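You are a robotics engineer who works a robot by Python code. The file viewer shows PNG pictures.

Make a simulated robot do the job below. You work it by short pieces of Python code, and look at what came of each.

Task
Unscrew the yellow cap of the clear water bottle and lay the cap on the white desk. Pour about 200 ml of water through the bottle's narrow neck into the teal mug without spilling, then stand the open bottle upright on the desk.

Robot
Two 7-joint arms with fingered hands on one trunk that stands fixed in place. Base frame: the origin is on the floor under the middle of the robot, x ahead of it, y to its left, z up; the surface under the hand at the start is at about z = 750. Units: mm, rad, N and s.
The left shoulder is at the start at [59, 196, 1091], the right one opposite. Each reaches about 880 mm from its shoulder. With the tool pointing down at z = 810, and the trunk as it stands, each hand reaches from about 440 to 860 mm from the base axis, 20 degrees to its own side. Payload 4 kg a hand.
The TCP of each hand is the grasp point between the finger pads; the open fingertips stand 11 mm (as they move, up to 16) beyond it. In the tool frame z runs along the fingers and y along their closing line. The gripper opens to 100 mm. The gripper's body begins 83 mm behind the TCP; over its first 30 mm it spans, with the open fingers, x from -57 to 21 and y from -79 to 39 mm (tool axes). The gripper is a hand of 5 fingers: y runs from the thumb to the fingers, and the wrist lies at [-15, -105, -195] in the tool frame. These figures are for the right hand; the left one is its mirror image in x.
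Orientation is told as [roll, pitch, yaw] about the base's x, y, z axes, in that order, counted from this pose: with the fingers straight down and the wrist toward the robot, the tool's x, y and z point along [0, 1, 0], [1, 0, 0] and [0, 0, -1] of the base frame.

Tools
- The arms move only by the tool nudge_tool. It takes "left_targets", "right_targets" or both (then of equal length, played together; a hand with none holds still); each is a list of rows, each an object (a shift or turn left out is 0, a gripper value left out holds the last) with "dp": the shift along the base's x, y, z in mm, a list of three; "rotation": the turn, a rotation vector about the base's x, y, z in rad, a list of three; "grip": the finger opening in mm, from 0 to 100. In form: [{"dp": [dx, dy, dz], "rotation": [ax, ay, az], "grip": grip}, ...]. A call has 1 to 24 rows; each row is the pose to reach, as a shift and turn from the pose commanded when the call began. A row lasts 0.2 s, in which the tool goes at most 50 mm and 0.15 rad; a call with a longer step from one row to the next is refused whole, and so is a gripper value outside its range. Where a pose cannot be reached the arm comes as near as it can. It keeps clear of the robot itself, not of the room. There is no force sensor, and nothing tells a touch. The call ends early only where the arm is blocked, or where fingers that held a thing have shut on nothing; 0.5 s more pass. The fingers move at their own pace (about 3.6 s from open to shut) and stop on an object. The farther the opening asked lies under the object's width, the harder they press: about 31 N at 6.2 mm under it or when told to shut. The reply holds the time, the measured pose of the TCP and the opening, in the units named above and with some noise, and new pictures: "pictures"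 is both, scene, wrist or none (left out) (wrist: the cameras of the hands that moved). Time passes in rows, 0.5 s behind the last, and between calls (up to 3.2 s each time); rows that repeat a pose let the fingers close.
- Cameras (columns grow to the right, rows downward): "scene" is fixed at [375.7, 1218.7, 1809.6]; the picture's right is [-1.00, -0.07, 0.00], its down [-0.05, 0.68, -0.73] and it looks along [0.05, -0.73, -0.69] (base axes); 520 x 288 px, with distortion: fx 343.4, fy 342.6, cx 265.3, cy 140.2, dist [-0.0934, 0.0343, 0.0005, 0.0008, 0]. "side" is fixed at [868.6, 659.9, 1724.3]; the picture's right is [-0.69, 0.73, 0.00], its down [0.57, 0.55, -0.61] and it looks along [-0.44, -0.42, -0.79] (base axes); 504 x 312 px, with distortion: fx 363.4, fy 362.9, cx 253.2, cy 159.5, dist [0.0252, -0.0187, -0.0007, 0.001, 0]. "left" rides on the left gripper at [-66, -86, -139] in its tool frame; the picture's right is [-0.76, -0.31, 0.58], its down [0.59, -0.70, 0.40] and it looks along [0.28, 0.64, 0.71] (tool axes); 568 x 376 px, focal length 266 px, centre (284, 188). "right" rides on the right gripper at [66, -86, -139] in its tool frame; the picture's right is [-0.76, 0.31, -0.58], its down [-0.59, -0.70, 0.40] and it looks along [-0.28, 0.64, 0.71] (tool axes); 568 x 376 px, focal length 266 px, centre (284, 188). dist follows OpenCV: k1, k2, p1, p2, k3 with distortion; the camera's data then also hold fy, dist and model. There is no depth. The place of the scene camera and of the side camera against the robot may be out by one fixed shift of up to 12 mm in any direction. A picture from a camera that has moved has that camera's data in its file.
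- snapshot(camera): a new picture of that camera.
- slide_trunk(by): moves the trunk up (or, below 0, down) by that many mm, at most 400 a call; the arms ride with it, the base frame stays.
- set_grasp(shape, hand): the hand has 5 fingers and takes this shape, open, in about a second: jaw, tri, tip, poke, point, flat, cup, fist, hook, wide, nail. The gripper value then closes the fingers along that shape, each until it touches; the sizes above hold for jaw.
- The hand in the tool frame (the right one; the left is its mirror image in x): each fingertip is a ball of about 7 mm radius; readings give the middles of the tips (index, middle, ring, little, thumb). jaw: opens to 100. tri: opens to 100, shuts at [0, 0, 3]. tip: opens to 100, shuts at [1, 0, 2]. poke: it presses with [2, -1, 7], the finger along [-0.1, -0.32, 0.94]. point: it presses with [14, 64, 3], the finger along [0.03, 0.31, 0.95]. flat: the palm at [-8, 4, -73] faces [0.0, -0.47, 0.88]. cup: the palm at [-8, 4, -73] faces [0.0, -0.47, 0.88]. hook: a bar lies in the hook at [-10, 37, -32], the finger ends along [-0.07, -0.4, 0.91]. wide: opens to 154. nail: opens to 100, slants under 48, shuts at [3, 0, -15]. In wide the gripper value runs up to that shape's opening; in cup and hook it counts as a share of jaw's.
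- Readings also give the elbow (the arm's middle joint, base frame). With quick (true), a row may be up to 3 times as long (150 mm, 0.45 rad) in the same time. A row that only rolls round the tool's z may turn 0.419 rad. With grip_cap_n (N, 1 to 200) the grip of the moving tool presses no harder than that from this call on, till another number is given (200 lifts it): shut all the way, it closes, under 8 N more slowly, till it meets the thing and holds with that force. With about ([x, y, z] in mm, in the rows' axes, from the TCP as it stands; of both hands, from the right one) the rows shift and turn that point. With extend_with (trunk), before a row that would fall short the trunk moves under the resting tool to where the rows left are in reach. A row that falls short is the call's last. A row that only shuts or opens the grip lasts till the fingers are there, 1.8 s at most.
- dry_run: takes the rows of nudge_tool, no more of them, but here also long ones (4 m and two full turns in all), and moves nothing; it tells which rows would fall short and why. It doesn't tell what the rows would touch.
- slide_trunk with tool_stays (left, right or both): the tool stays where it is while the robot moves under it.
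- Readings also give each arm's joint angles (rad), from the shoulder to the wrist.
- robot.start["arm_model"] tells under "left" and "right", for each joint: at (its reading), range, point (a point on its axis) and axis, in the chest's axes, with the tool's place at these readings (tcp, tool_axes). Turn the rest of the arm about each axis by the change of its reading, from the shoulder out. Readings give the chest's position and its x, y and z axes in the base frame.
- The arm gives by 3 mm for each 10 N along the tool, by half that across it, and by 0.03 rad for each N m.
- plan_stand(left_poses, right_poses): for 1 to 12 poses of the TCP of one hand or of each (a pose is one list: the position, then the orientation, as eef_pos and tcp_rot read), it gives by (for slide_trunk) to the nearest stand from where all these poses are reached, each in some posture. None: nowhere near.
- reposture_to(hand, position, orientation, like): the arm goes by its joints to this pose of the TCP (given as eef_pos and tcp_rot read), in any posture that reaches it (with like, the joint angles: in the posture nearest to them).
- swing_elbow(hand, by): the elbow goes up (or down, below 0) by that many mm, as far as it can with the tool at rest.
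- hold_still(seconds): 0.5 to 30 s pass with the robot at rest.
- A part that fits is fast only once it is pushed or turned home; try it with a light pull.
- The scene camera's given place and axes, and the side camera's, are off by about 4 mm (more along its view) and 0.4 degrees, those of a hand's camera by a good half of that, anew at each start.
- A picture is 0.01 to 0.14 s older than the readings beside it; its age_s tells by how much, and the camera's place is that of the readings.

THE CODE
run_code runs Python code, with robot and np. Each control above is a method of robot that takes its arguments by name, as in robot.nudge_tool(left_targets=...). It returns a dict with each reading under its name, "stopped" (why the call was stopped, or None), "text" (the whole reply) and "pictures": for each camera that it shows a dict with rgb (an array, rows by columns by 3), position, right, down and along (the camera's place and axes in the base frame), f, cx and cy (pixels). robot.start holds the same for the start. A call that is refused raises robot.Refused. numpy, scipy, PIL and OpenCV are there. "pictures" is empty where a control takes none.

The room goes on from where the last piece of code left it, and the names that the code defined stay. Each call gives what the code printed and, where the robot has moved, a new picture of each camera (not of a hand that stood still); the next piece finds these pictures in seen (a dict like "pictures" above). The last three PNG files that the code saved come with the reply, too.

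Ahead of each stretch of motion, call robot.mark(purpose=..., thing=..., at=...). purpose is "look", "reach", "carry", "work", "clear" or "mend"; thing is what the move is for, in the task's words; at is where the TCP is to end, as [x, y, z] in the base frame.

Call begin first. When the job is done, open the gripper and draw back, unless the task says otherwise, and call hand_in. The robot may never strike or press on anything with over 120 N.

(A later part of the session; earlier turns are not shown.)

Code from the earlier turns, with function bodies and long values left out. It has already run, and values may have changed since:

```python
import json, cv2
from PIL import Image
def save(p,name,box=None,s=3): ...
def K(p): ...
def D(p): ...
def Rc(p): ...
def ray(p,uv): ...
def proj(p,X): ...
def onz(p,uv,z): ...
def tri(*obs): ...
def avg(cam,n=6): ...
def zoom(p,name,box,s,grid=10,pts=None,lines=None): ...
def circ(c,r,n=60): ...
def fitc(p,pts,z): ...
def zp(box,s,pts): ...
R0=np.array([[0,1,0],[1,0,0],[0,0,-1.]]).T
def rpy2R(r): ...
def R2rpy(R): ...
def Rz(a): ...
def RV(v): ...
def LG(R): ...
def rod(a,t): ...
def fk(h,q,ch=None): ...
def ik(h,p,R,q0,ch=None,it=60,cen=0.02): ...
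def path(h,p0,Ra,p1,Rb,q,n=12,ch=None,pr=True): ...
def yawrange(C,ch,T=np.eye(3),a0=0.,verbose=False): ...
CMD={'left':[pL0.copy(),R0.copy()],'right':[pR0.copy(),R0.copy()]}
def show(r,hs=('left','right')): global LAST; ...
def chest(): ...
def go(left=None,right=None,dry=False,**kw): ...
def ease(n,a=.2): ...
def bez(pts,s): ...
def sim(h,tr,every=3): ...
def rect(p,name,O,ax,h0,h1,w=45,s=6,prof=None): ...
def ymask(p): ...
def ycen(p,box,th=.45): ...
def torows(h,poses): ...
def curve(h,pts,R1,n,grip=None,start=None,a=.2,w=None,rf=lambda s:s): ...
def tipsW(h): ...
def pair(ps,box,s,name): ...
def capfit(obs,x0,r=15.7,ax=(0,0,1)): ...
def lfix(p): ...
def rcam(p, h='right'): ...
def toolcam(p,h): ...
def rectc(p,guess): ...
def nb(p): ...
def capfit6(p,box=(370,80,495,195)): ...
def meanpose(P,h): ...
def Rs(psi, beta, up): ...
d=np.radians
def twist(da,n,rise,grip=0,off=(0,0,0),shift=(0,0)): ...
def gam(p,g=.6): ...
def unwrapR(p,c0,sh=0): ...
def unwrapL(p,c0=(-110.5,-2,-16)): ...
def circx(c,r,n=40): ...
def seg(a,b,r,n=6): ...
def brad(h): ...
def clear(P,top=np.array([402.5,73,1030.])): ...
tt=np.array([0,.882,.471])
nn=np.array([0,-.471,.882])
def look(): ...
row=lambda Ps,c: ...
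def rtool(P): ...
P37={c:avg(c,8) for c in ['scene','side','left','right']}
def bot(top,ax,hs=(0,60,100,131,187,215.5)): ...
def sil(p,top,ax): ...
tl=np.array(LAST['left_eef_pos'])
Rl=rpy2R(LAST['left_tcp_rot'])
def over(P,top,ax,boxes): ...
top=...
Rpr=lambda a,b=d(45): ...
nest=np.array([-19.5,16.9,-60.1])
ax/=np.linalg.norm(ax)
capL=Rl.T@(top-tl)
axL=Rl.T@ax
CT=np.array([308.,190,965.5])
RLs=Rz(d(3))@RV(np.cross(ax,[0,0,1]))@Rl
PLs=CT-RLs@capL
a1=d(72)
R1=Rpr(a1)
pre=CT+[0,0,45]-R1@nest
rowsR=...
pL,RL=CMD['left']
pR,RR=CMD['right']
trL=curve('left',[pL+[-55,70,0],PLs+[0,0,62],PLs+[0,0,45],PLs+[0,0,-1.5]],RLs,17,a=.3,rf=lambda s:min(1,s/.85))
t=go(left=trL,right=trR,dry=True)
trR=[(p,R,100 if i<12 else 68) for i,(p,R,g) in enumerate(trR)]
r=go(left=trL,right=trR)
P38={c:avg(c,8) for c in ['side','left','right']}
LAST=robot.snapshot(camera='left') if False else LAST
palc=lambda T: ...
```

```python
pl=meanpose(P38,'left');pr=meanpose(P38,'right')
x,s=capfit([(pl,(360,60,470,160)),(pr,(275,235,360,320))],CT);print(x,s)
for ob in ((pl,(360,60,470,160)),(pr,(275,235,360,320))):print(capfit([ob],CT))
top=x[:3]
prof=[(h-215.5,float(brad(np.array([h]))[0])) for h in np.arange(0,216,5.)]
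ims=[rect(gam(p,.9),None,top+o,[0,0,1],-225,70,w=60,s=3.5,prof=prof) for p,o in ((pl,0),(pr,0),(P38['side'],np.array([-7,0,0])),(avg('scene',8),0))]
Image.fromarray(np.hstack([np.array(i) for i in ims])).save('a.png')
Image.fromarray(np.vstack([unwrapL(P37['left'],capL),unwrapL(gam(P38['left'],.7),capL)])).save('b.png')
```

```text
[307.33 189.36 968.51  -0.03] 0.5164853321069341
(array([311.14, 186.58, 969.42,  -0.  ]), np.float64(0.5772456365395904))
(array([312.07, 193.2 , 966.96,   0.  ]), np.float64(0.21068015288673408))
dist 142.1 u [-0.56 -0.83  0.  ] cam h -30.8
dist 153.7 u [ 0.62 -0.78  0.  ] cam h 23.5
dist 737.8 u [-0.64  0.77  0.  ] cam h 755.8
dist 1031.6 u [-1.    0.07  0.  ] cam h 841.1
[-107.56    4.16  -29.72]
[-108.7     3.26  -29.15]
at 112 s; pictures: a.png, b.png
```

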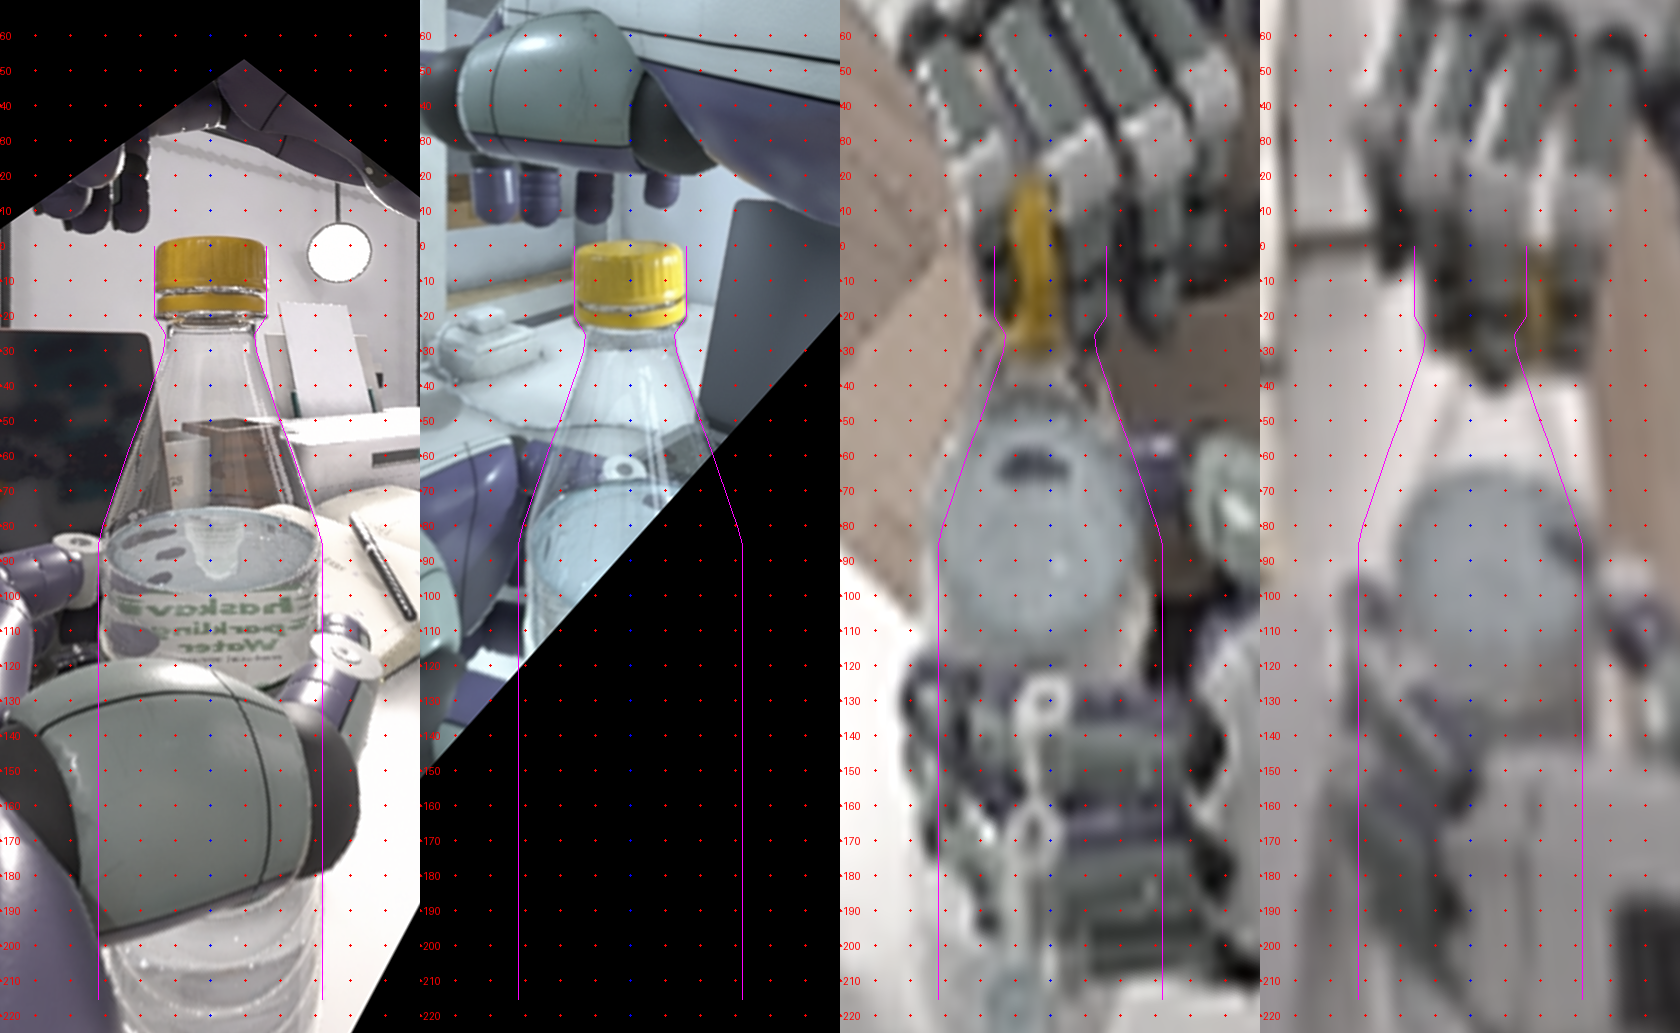

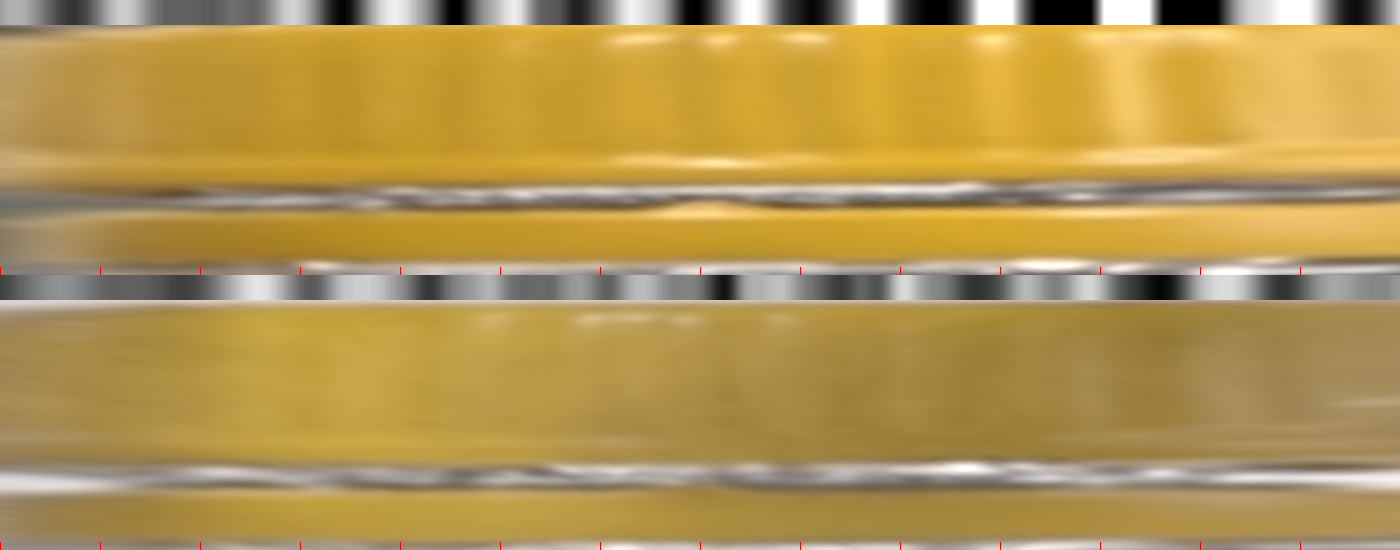

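```python
CT=np.array([307.3,189.4,968.])
nest=np.array([-19.5,4,-73.])+20*tt+3.5*nn
def press(a,F,b=d(40),c=None,dz=0):
    R=Rpr(a,b);p=(CT if c is None else c)+[0,0,dz]-R@nest;f=np.array([0,0,F])
    return p-R@(np.array([.15,.15,.3])*(R.T@f))+[0.4,0.2,1.7],RV(-.03e-3*np.cross(R@nest,f))@R
p1,Rp1=press(a1,20);p0,Rp0=press(a1,0,dz=12)
trR=curve('right',[p0+[0,0,15],p0,p1],Rp1,9,grip=57,a=.45,rf=lambda s:min(1,s/.7))
trL=curve('left',[CMD['left'][0]+[.5,-.6,3]],CMD['left'][1],9)
robot.mark(purpose='reach',thing='yellow cap',at=p1.tolist())
r=go(left=trL,right=trR)
def state():
    Rr=rpy2R(LAST['right_tcp_rot']);t=np.array(LAST['right_eef_pos']);e=t-CMD['right'][0]+[.4,.2,1.7]
    print('nest',t+Rr@nest,'F',Rr@((Rr.T@e)/[.15,.15,.3]),'\ntips',palc(LAST['right_fingertips'])[:4].tolist(),'\nleft',LAST['left_fingertips'])
    P={c:avg(c,8) for c in ['left','right']}
    ims=[rect(gam(meanpose(P,c),g),None,CT,[0,0,1],-95,35,w=55,s=7) for c,g in (('left',.55),('right',.75))]
    Image.fromarray(np.hstack([np.array(i) for i in ims])).save('a.png');return P
palc=lambda T:np.c_[np.array(T)[:,0],(np.array(T)-[0,4,-73])@tt,(np.array(T)-[0,4,-73])@nn].round(1)
P39=state()
```

```text
t 114.7 stopped None chest [17.7, 0.1, 1204.7] [0.9984, 0.0002, -0.0571]
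  left [315.0, 178.0, 857.8] [-1.431, -0.044, 0.322] grip 39.7 q [-0.641, 0.22, 0.284, 2.103, 1.922, -0.717, -0.194] elbow [-155.8, 280.3, 927.7]
    err [-0.32  1.59  1.83] [0.24 0.49 0.08]
  right [296.5, 219.0, 906.0] [0.011, -0.711, 1.252] grip 22.8 q [1.285, 0.295, -2.016, 2.138, -0.543, -0.712, 1.709] elbow [351.9, -267.1, 1079.2]
    err [-0.39 -0.45  0.25] [-0.13 -0.16  0.14]
nest [308.07 189.71 964.72] F [1.09 1.74 8.89] 
tips [[8.0, 36.5, 45.1], [-10.0, 40.7, 48.0], [-27.0, 35.1, 45.8], [-45.0, 24.3, 36.3]] 
left [[-5.4, 31.6, 4.0], [11.1, 29.9, 3.7], [26.8, 30.3, 0.4], [42.8, 29.5, -11.4], [-0.7, -31.9, 3.3]]
dist 143.7 u [-0.57 -0.82  0.  ] cam h -29.3
dist 156.1 u [ 0.63 -0.78  0.  ] cam h -12.3
at 115 s; pictures: scene, right, side, a.png
```

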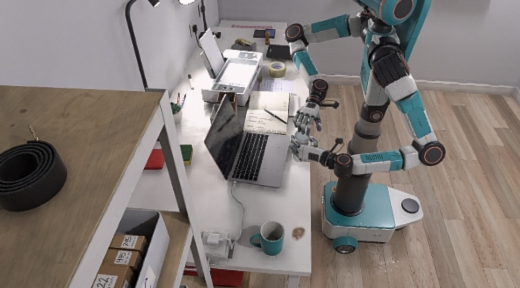

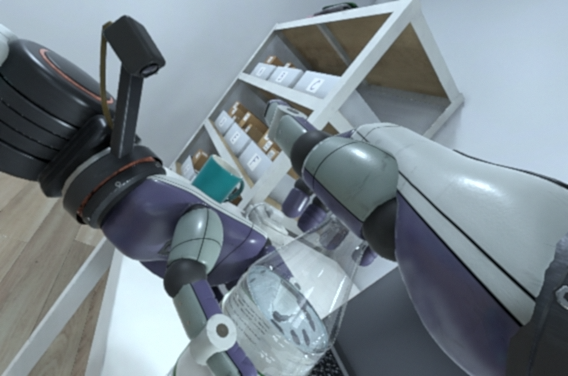

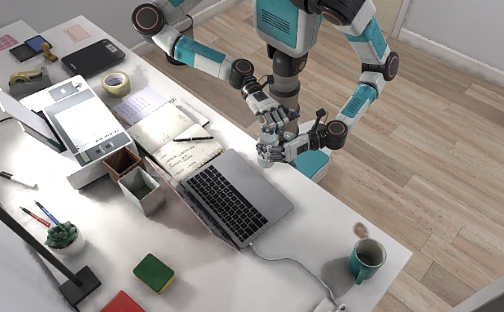

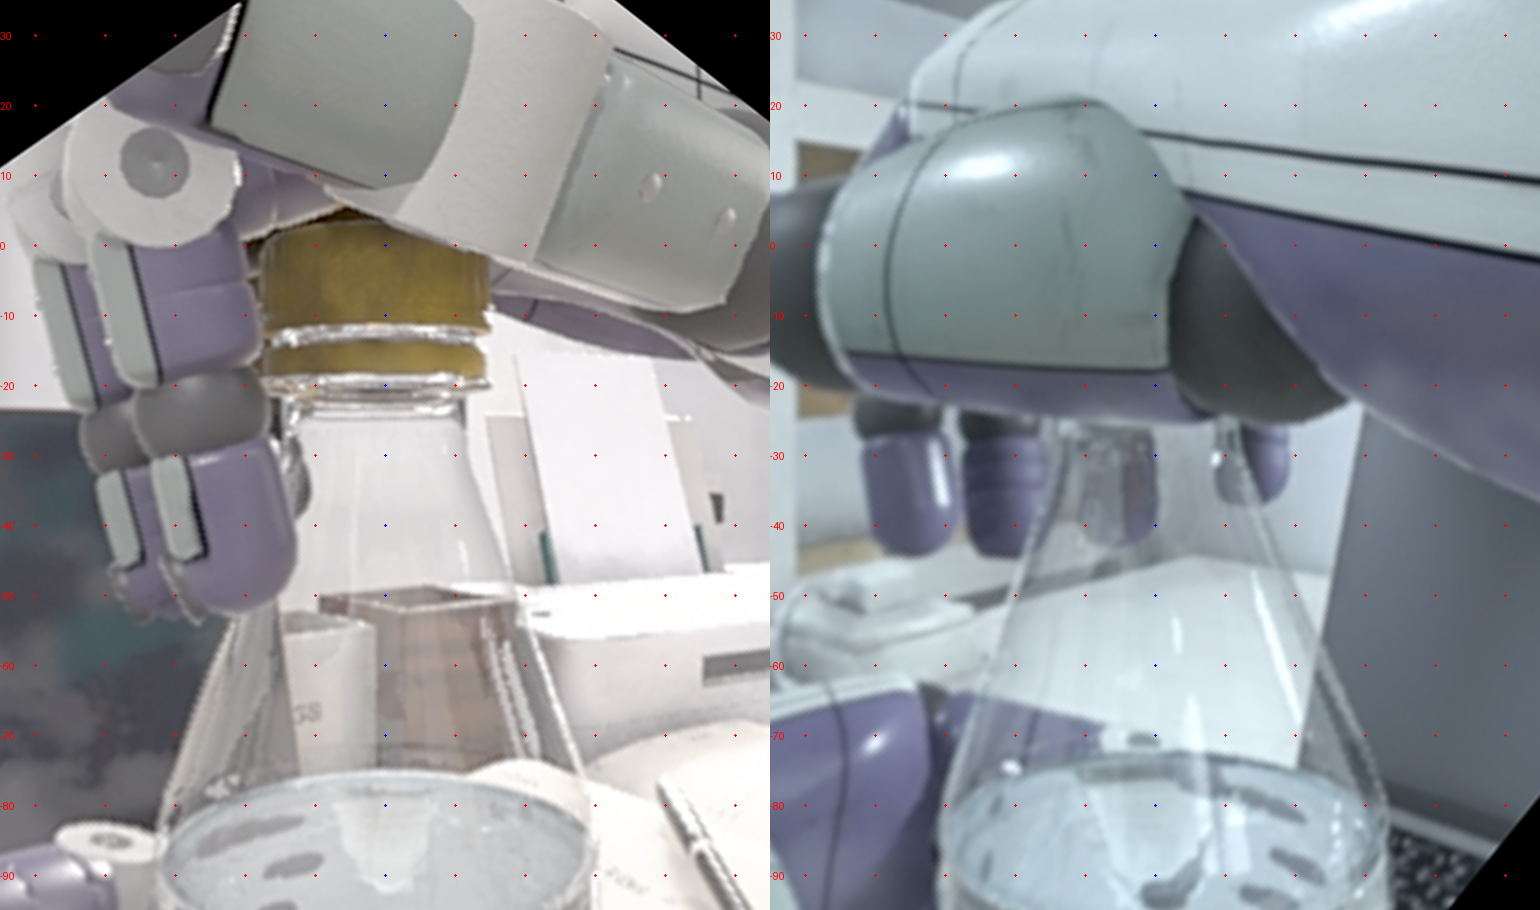

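```python
CT[:2]+=[1.0,.8]
p1,Rp1=press(a1,50,dz=-4)
robot.mark(purpose='work',thing='yellow cap',at=p1.tolist())
r=go(right=curve('right',[p1],Rp1,5,a=.3));show(r,['left'])
P40=state()
```

```text
t 116.1 stopped None chest [18.0, -0.3, 1203.7] [0.9984, 0.0002, -0.0566]
  right [298.3, 219.5, 903.5] [0.016, -0.732, 1.253] grip 23.2 q [1.265, 0.298, -2.012, 2.121, -0.592, -0.698, 1.737] elbow [346.9, -271.9, 1070.4]
    err [-0.28 -2.85  8.89] [-0.38 -0.92  0.38]
t 116.1 stopped None chest [18.0, -0.3, 1203.7] [0.9984, 0.0002, -0.0566]
  left [315.3, 177.8, 857.6] [-1.431, -0.044, 0.322] grip 39.7 q [-0.639, 0.22, 0.283, 2.1, 1.92, -0.717, -0.192] elbow [-154.2, 276.1, 928.6]
    err [-0.02  1.39  1.63] [0.24 0.49 0.08]
nest [309.82 189.03 961.62] F [ 6.97  2.68 46.93] 
tips [[8.0, 36.5, 45.1], [-10.8, 41.6, 49.0], [-26.5, 34.9, 45.3], [-45.0, 24.3, 36.3]] 
left [[-5.4, 31.6, 4.0], [11.1, 29.9, 3.7], [26.8, 30.3, 0.4], [42.8, 29.5, -11.4], [-0.7, -31.9, 3.3]]
dist 143.7 u [-0.56 -0.83  0.  ] cam h -29.5
dist 156.3 u [ 0.64 -0.77  0.  ] cam h -17.8
at 116 s; pictures: scene, side, a.png
```

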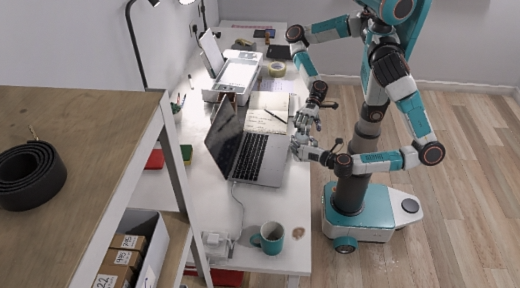

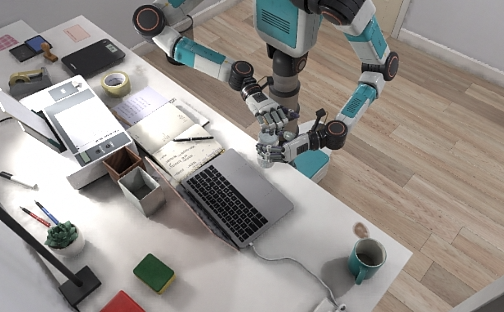

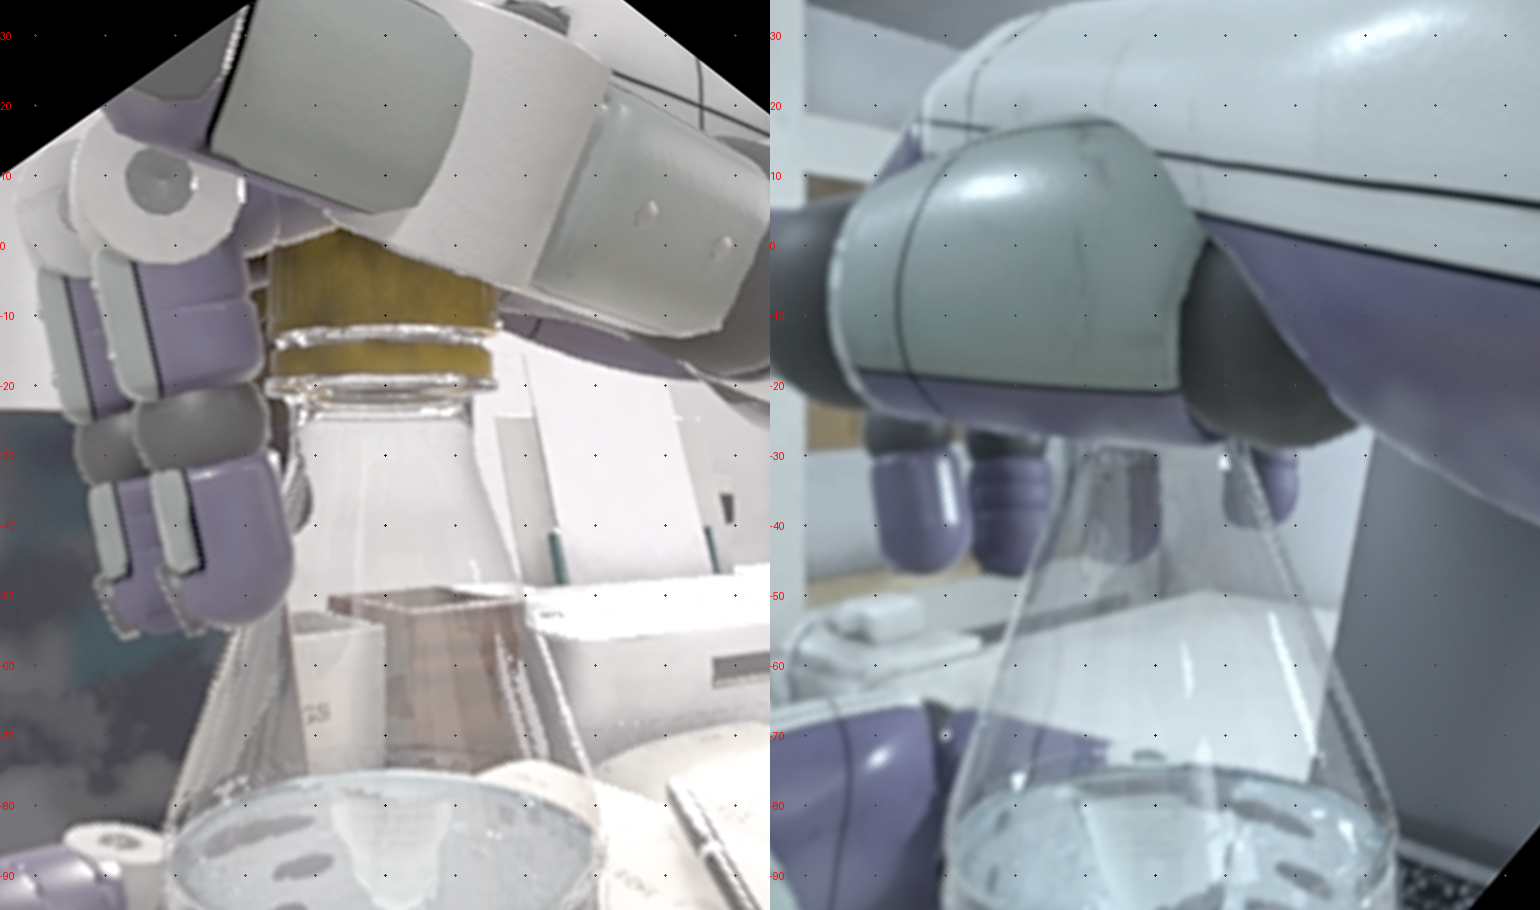

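```python
def tw(da,n,c,dp=(0,0,0)):
    p0,Ra=CMD['right'];c=np.array([c[0],c[1],p0[2]])
    return [(c+Rz(da*s)@(p0-c)+np.array(dp)*min(1,2*s),Rz(da*s)@Ra,None) for s in ease(n,.2)]
CT[:2]=[309.,189.5]
trR=tw(d(30),8,CT,(0.2,.6,-2))
robot.mark(purpose='work',thing='yellow cap',at=trR[-1][0].tolist())
r=go(right=trR);show(r,['left'])
P41=state()
Image.fromarray(np.vstack([unwrapL(gam(P['left'],.55),capL) for P in (P38,)]+[np.array(rect(gam(meanpose(P,'left'),.5),None,CT,[0,0,1],-24,3,w=35,s=20)) for P in (P40,P41)])).save('b.png')
```

```text
t 118.4 stopped None chest [16.5, -0.8, 1203.0] [0.9984, 0.0002, -0.0567]
  right [285.1, 211.9, 902.4] [0.022, -0.732, 1.757] grip 22.7 q [1.101, 0.396, -1.691, 1.901, -0.894, 0.209, 1.881] elbow [320.3, -303.7, 1035.9]
    err [ 1.35 -1.44  9.79] [ 0.07 -0.74 -0.52]
t 118.4 stopped None chest [16.5, -0.8, 1203.0] [0.9984, 0.0002, -0.0567]
  left [313.8, 177.6, 858.7] [-1.429, -0.046, 0.328] grip 39.6 q [-0.644, 0.216, 0.286, 2.108, 1.92, -0.714, -0.195] elbow [-155.1, 278.2, 931.7]
    err [-1.52  1.19  2.73] [0.38 0.42 0.43]
nest [310.24 190.93 960.43] F [ 7.02 12.63 52.79] 
tips [[8.0, 36.5, 45.1], [-10.5, 43.0, 48.5], [-26.6, 34.0, 46.5], [-45.0, 24.3, 36.3]] 
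left [[-6.2, 29.5, 4.0], [8.8, 29.3, 4.2], [26.9, 29.7, 0.8], [43.2, 30.0, -11.6], [0.1, -32.3, 2.7]]
dist 145.9 u [-0.55 -0.83  0.  ] cam h -28.4
dist 155.0 u [ 0.93 -0.36  0.  ] cam h -18.6
[-108.71    3.18  -29.09]
dist 145.9 u [-0.55 -0.83  0.  ] cam h -28.4
dist 145.9 u [-0.55 -0.83  0.  ] cam h -28.4
at 118 s; pictures: scene, right, side, a.png, b.png
```

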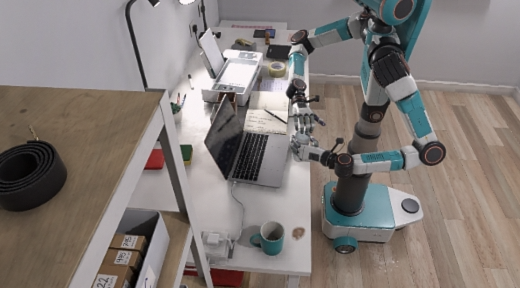

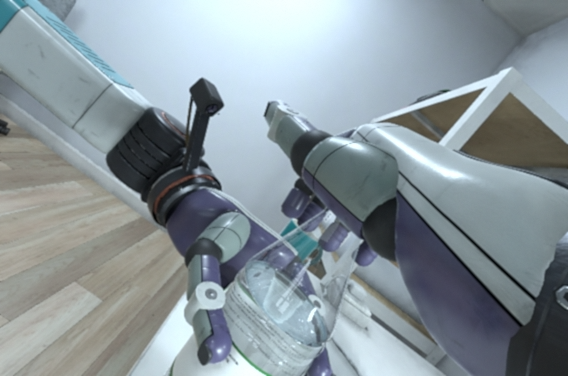

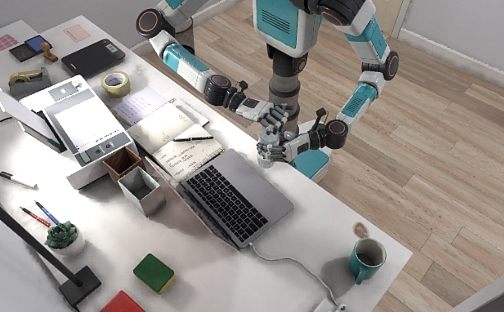

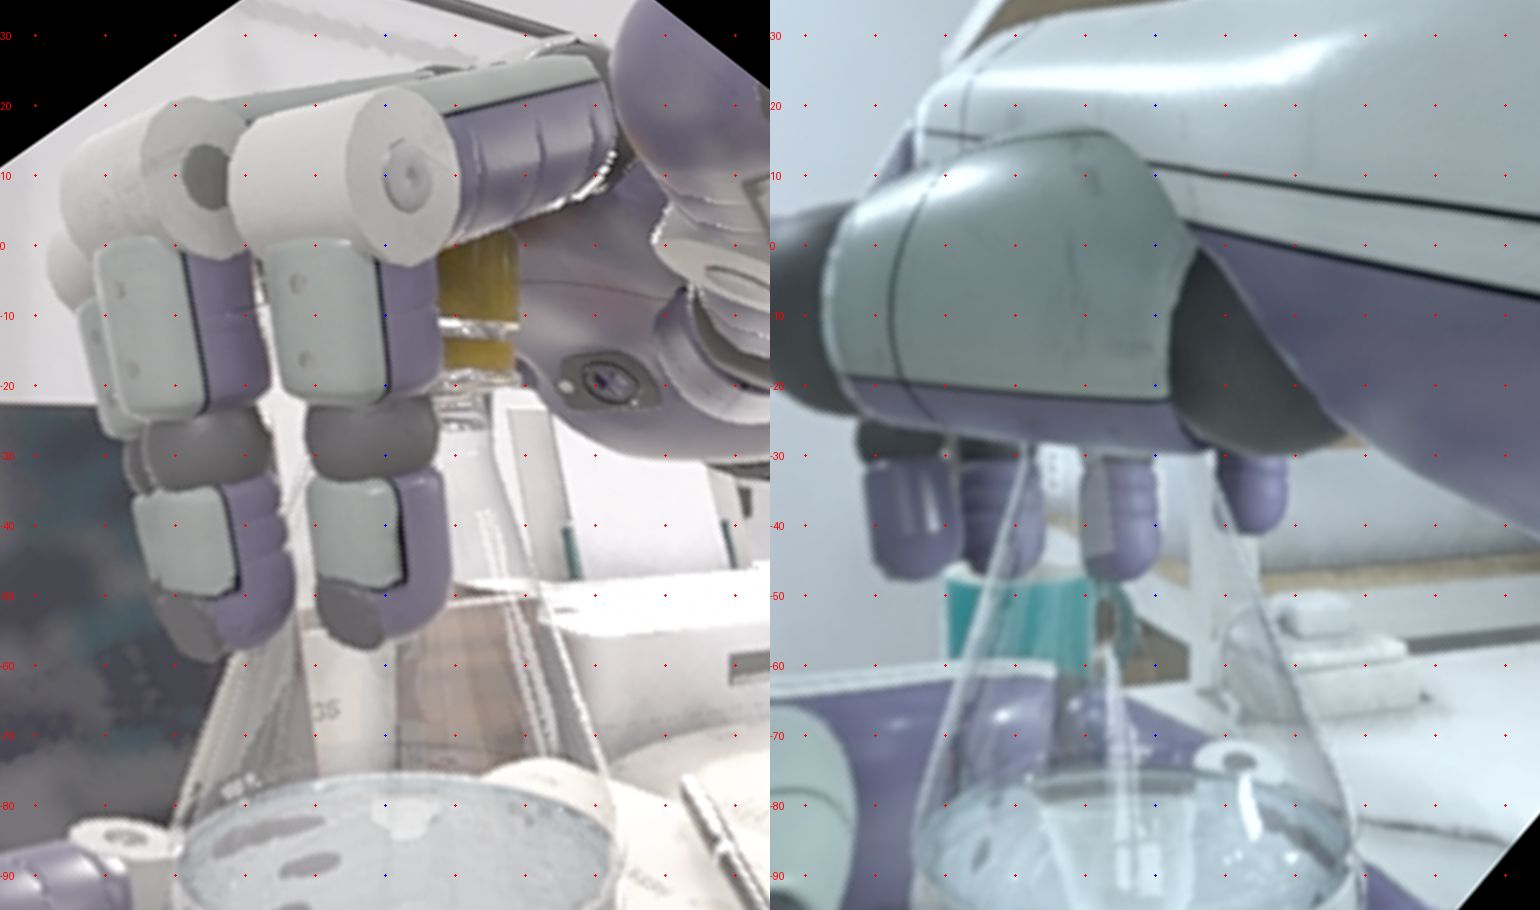

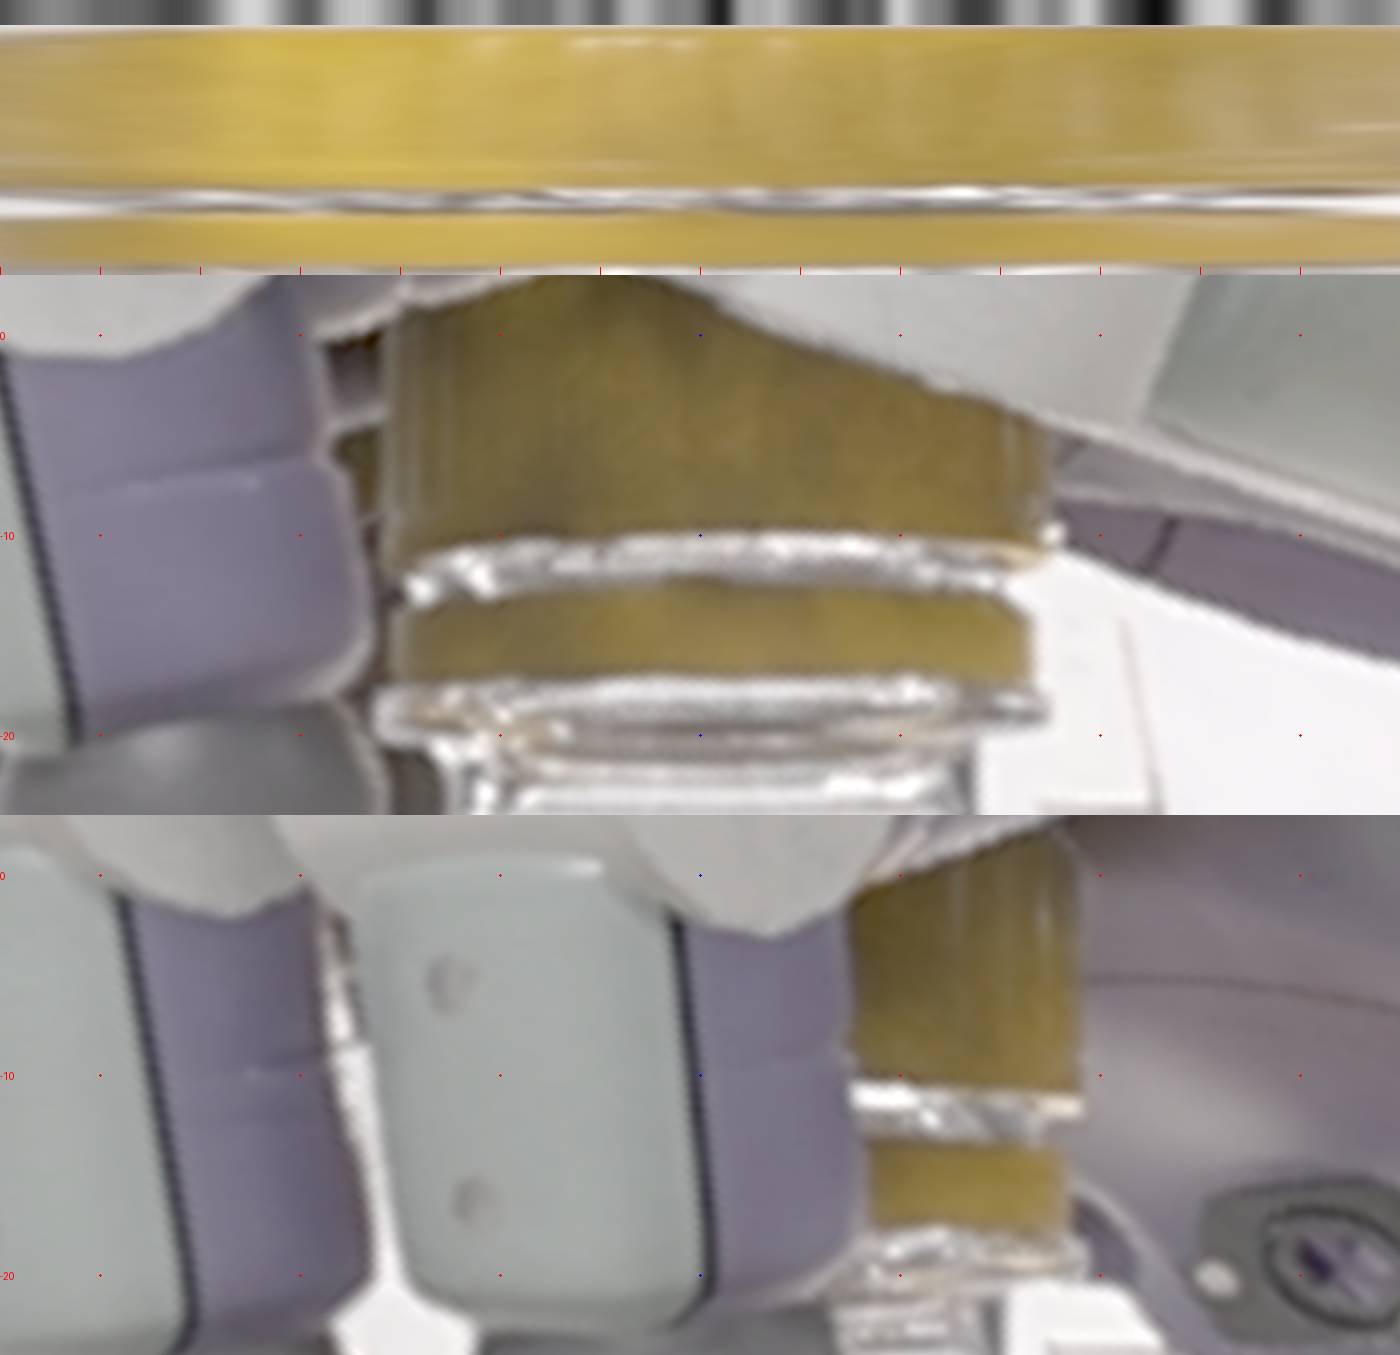

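```python
pair([gam(P40['left'],1.2),gam(P41['left'],1.2)],(220,150,370,310),5,'a.png')
es=[]
for i in range(12):
    r=robot.snapshot(camera='right');t,Rt=rtool(r['pictures']);es.append(np.r_[t-CMD['right'][0],np.degrees(LG(Rt@CMD['right'][1].T))])
print(np.mean(es,0),np.std(es,0));print(list(r.keys()))
```

```text
[-0.15 -0.64  8.45  0.11 -0.59 -0.45] [0. 0. 0. 0. 0. 0.]
['stopped', 'text', 'taken', 'pictures']
at 118 s; pictures: a.png
```

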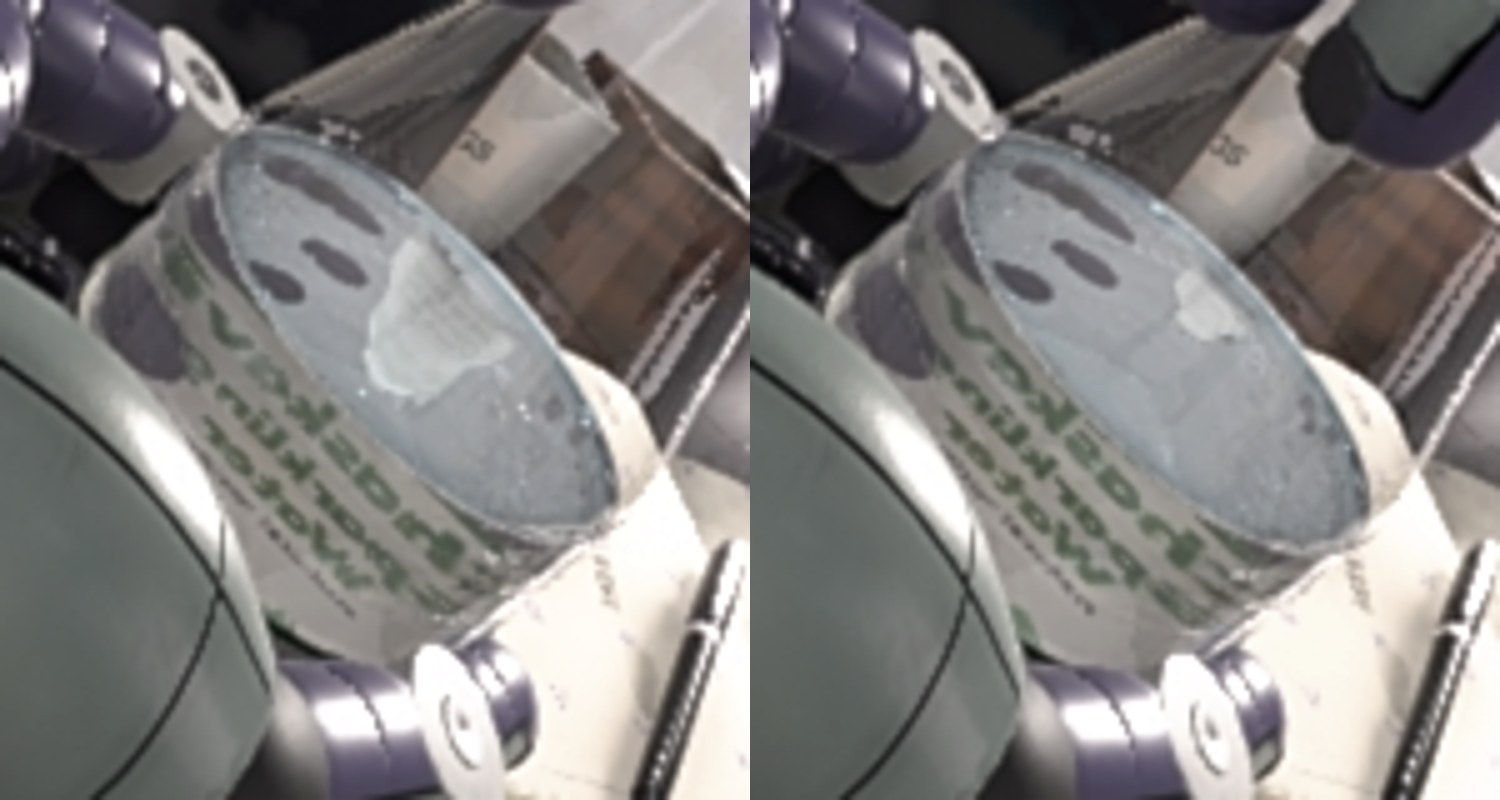

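```python
def tw2(da,n,c,dp,db,n0):
    # first n0 rows: shift dp and pitch db about c; the twist starts meanwhile
    p0,Ra=CMD['right'];c=np.array(c,float);out=[];e=np.r_[np.zeros(n0-1),ease(n,.2)]
    for i,s in enumerate(e):
        k=min(1,(i+1)/n0);Q=Rz(da*s)@RV(-db*k*Ra[:,0]);out.append((c+np.array(dp)*k+Q@(p0-c),Q@Ra,None))
    return out
Ra=CMD['right'][1];print(Ra[:,0],(RV(-.1*Ra[:,0])@Ra)[:,2],Ra[:,2])
c=np.array([304.3,189.3,968-11])  # cap top in the commanded (unloaded) frame
trR=tw2(d(28),8,c,(2.5,1.6,-5.5),d(5),3)
trL=curve('left',[CMD['left'][0]+[0,0,1.5]],CMD['left'][1],len(trR))
robot.mark(purpose='work',thing='yellow cap',at=trR[-1][0].tolist())
r=go(right=trR,left=trL)
P42=state()
pair([gam(P41['left'],1.2),gam(P42['left'],1.2)],(220,150,370,310),5,'b.png')
```

```text
[-0.98 -0.21  0.03] [-0.17  0.72 -0.67] [-0.16  0.65 -0.74]
t 120.9 stopped None chest [16.3, -0.9, 1203.0] [0.9984, -0.0002, -0.0565]
  left [314.3, 177.8, 857.9] [-1.425, -0.05, 0.338] grip 39.8 q [-0.648, 0.213, 0.286, 2.114, 1.913, -0.705, -0.194] elbow [-153.7, 278.4, 932.1]
    err [-1.02  1.39  0.43] [0.67 0.28 1.02]
  right [276.5, 205.7, 903.9] [0.025, -0.815, 2.239] grip 22.6 q [0.988, 0.225, -1.463, 1.522, -0.702, 0.967, 1.573] elbow [311.4, -244.6, 1000.1]
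    err [ 2.64 -1.07 14.12] [ 0.2  -0.74 -0.69]
nest [311.54 195.21 959.59] F [ 0.24 17.81 76.32] 
tips [[7.7, 37.5, 44.9], [-10.4, 41.5, 47.6], [-26.7, 34.8, 44.9], [-45.0, 24.3, 36.3]] 
left [[-6.2, 29.5, 4.0], [10.1, 28.2, 4.1], [26.9, 29.7, 0.8], [43.7, 31.4, -12.2], [1.4, -31.7, 3.1]]
dist 145.6 u [-0.54 -0.84  0.  ] cam h -29.0
dist 150.3 u [ 0.99  0.12 -0.  ] cam h -30.2
at 121 s; pictures: scene, right, side, a.png, b.png
```

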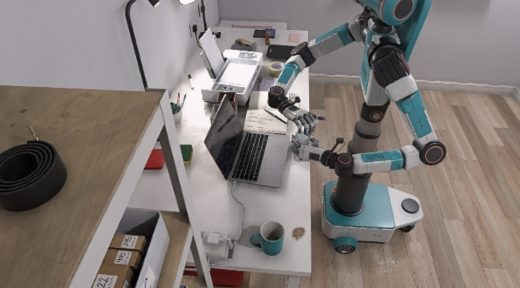

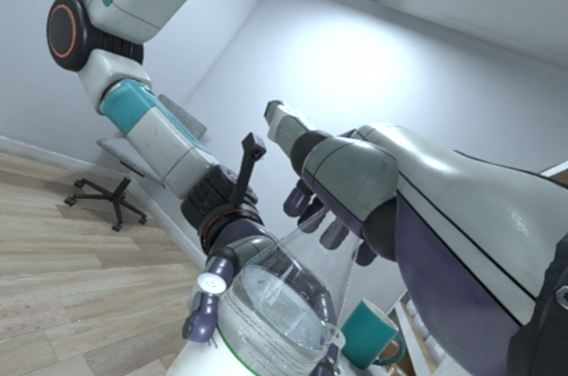

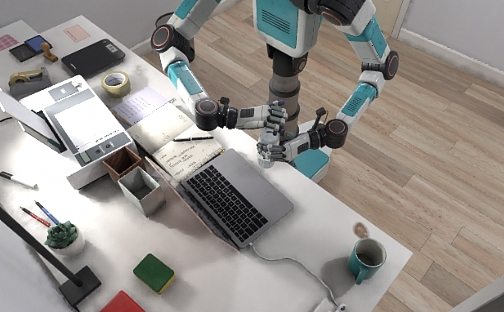

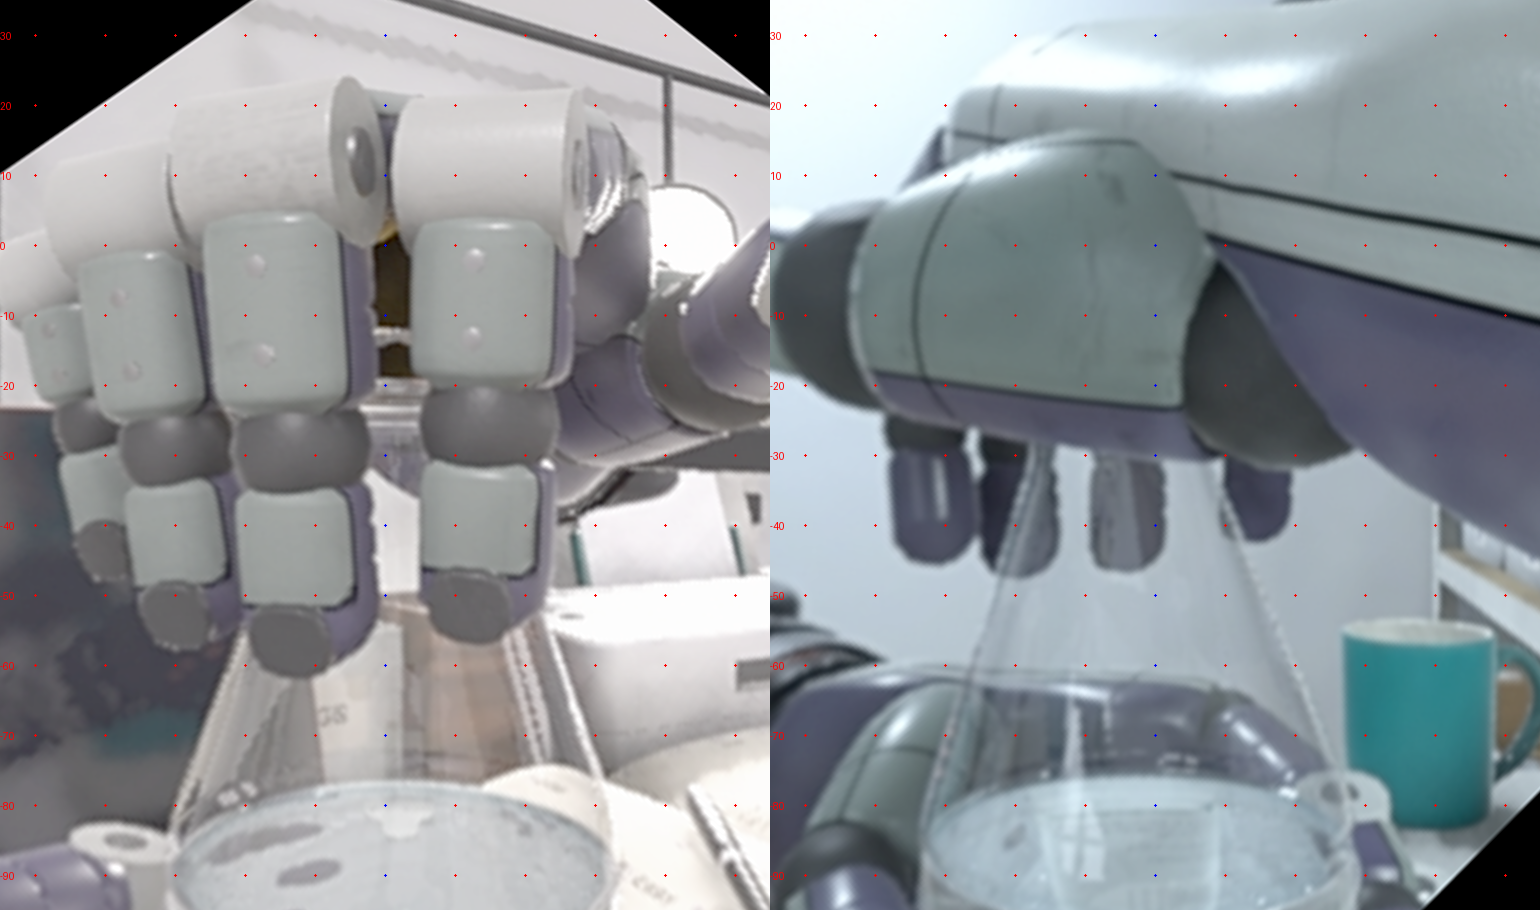

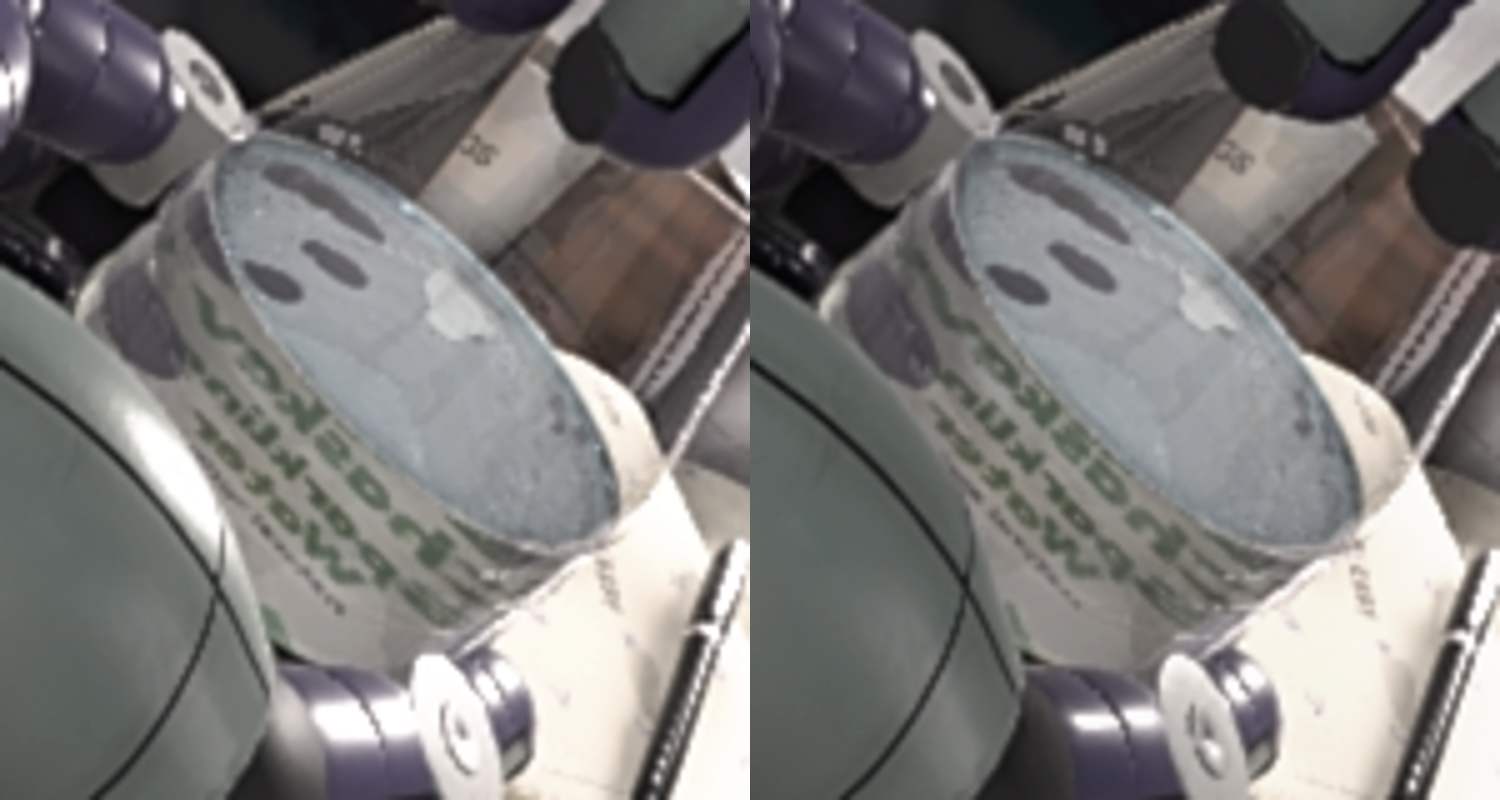

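```python
def gapim(p,c0,w=8,g=.5):
    q=toolcam(gam(p,g),'left');up=np.array(axL);c=np.array(c0,float)
    v=q['position']-c;v-=up*(v@up);v/=np.linalg.norm(v);e=np.cross(up,v)
    U,H=np.meshgrid(np.arange(-w,w,.04),np.arange(-8,-24,-.02));X=c+U[...,None]*e+H[...,None]*up+np.sqrt(15.3**2-U**2)[...,None]*v
    m=proj(q,X.reshape(-1,3)).reshape(*U.shape,2).astype(np.float32);im=cv2.remap(q['rgb'],m[...,0],m[...,1],cv2.INTER_CUBIC)
    im[::50,:10]=(255,0,0);im[::50,-10:]=(255,0,0);return im
p42=avg('left',20)
Image.fromarray(np.hstack([gapim(p,capL) for p in (P38['left'],P40['left'],P41['left'],p42)])).save('a.png')
```

```text
at 121 s; pictures: a.png
```

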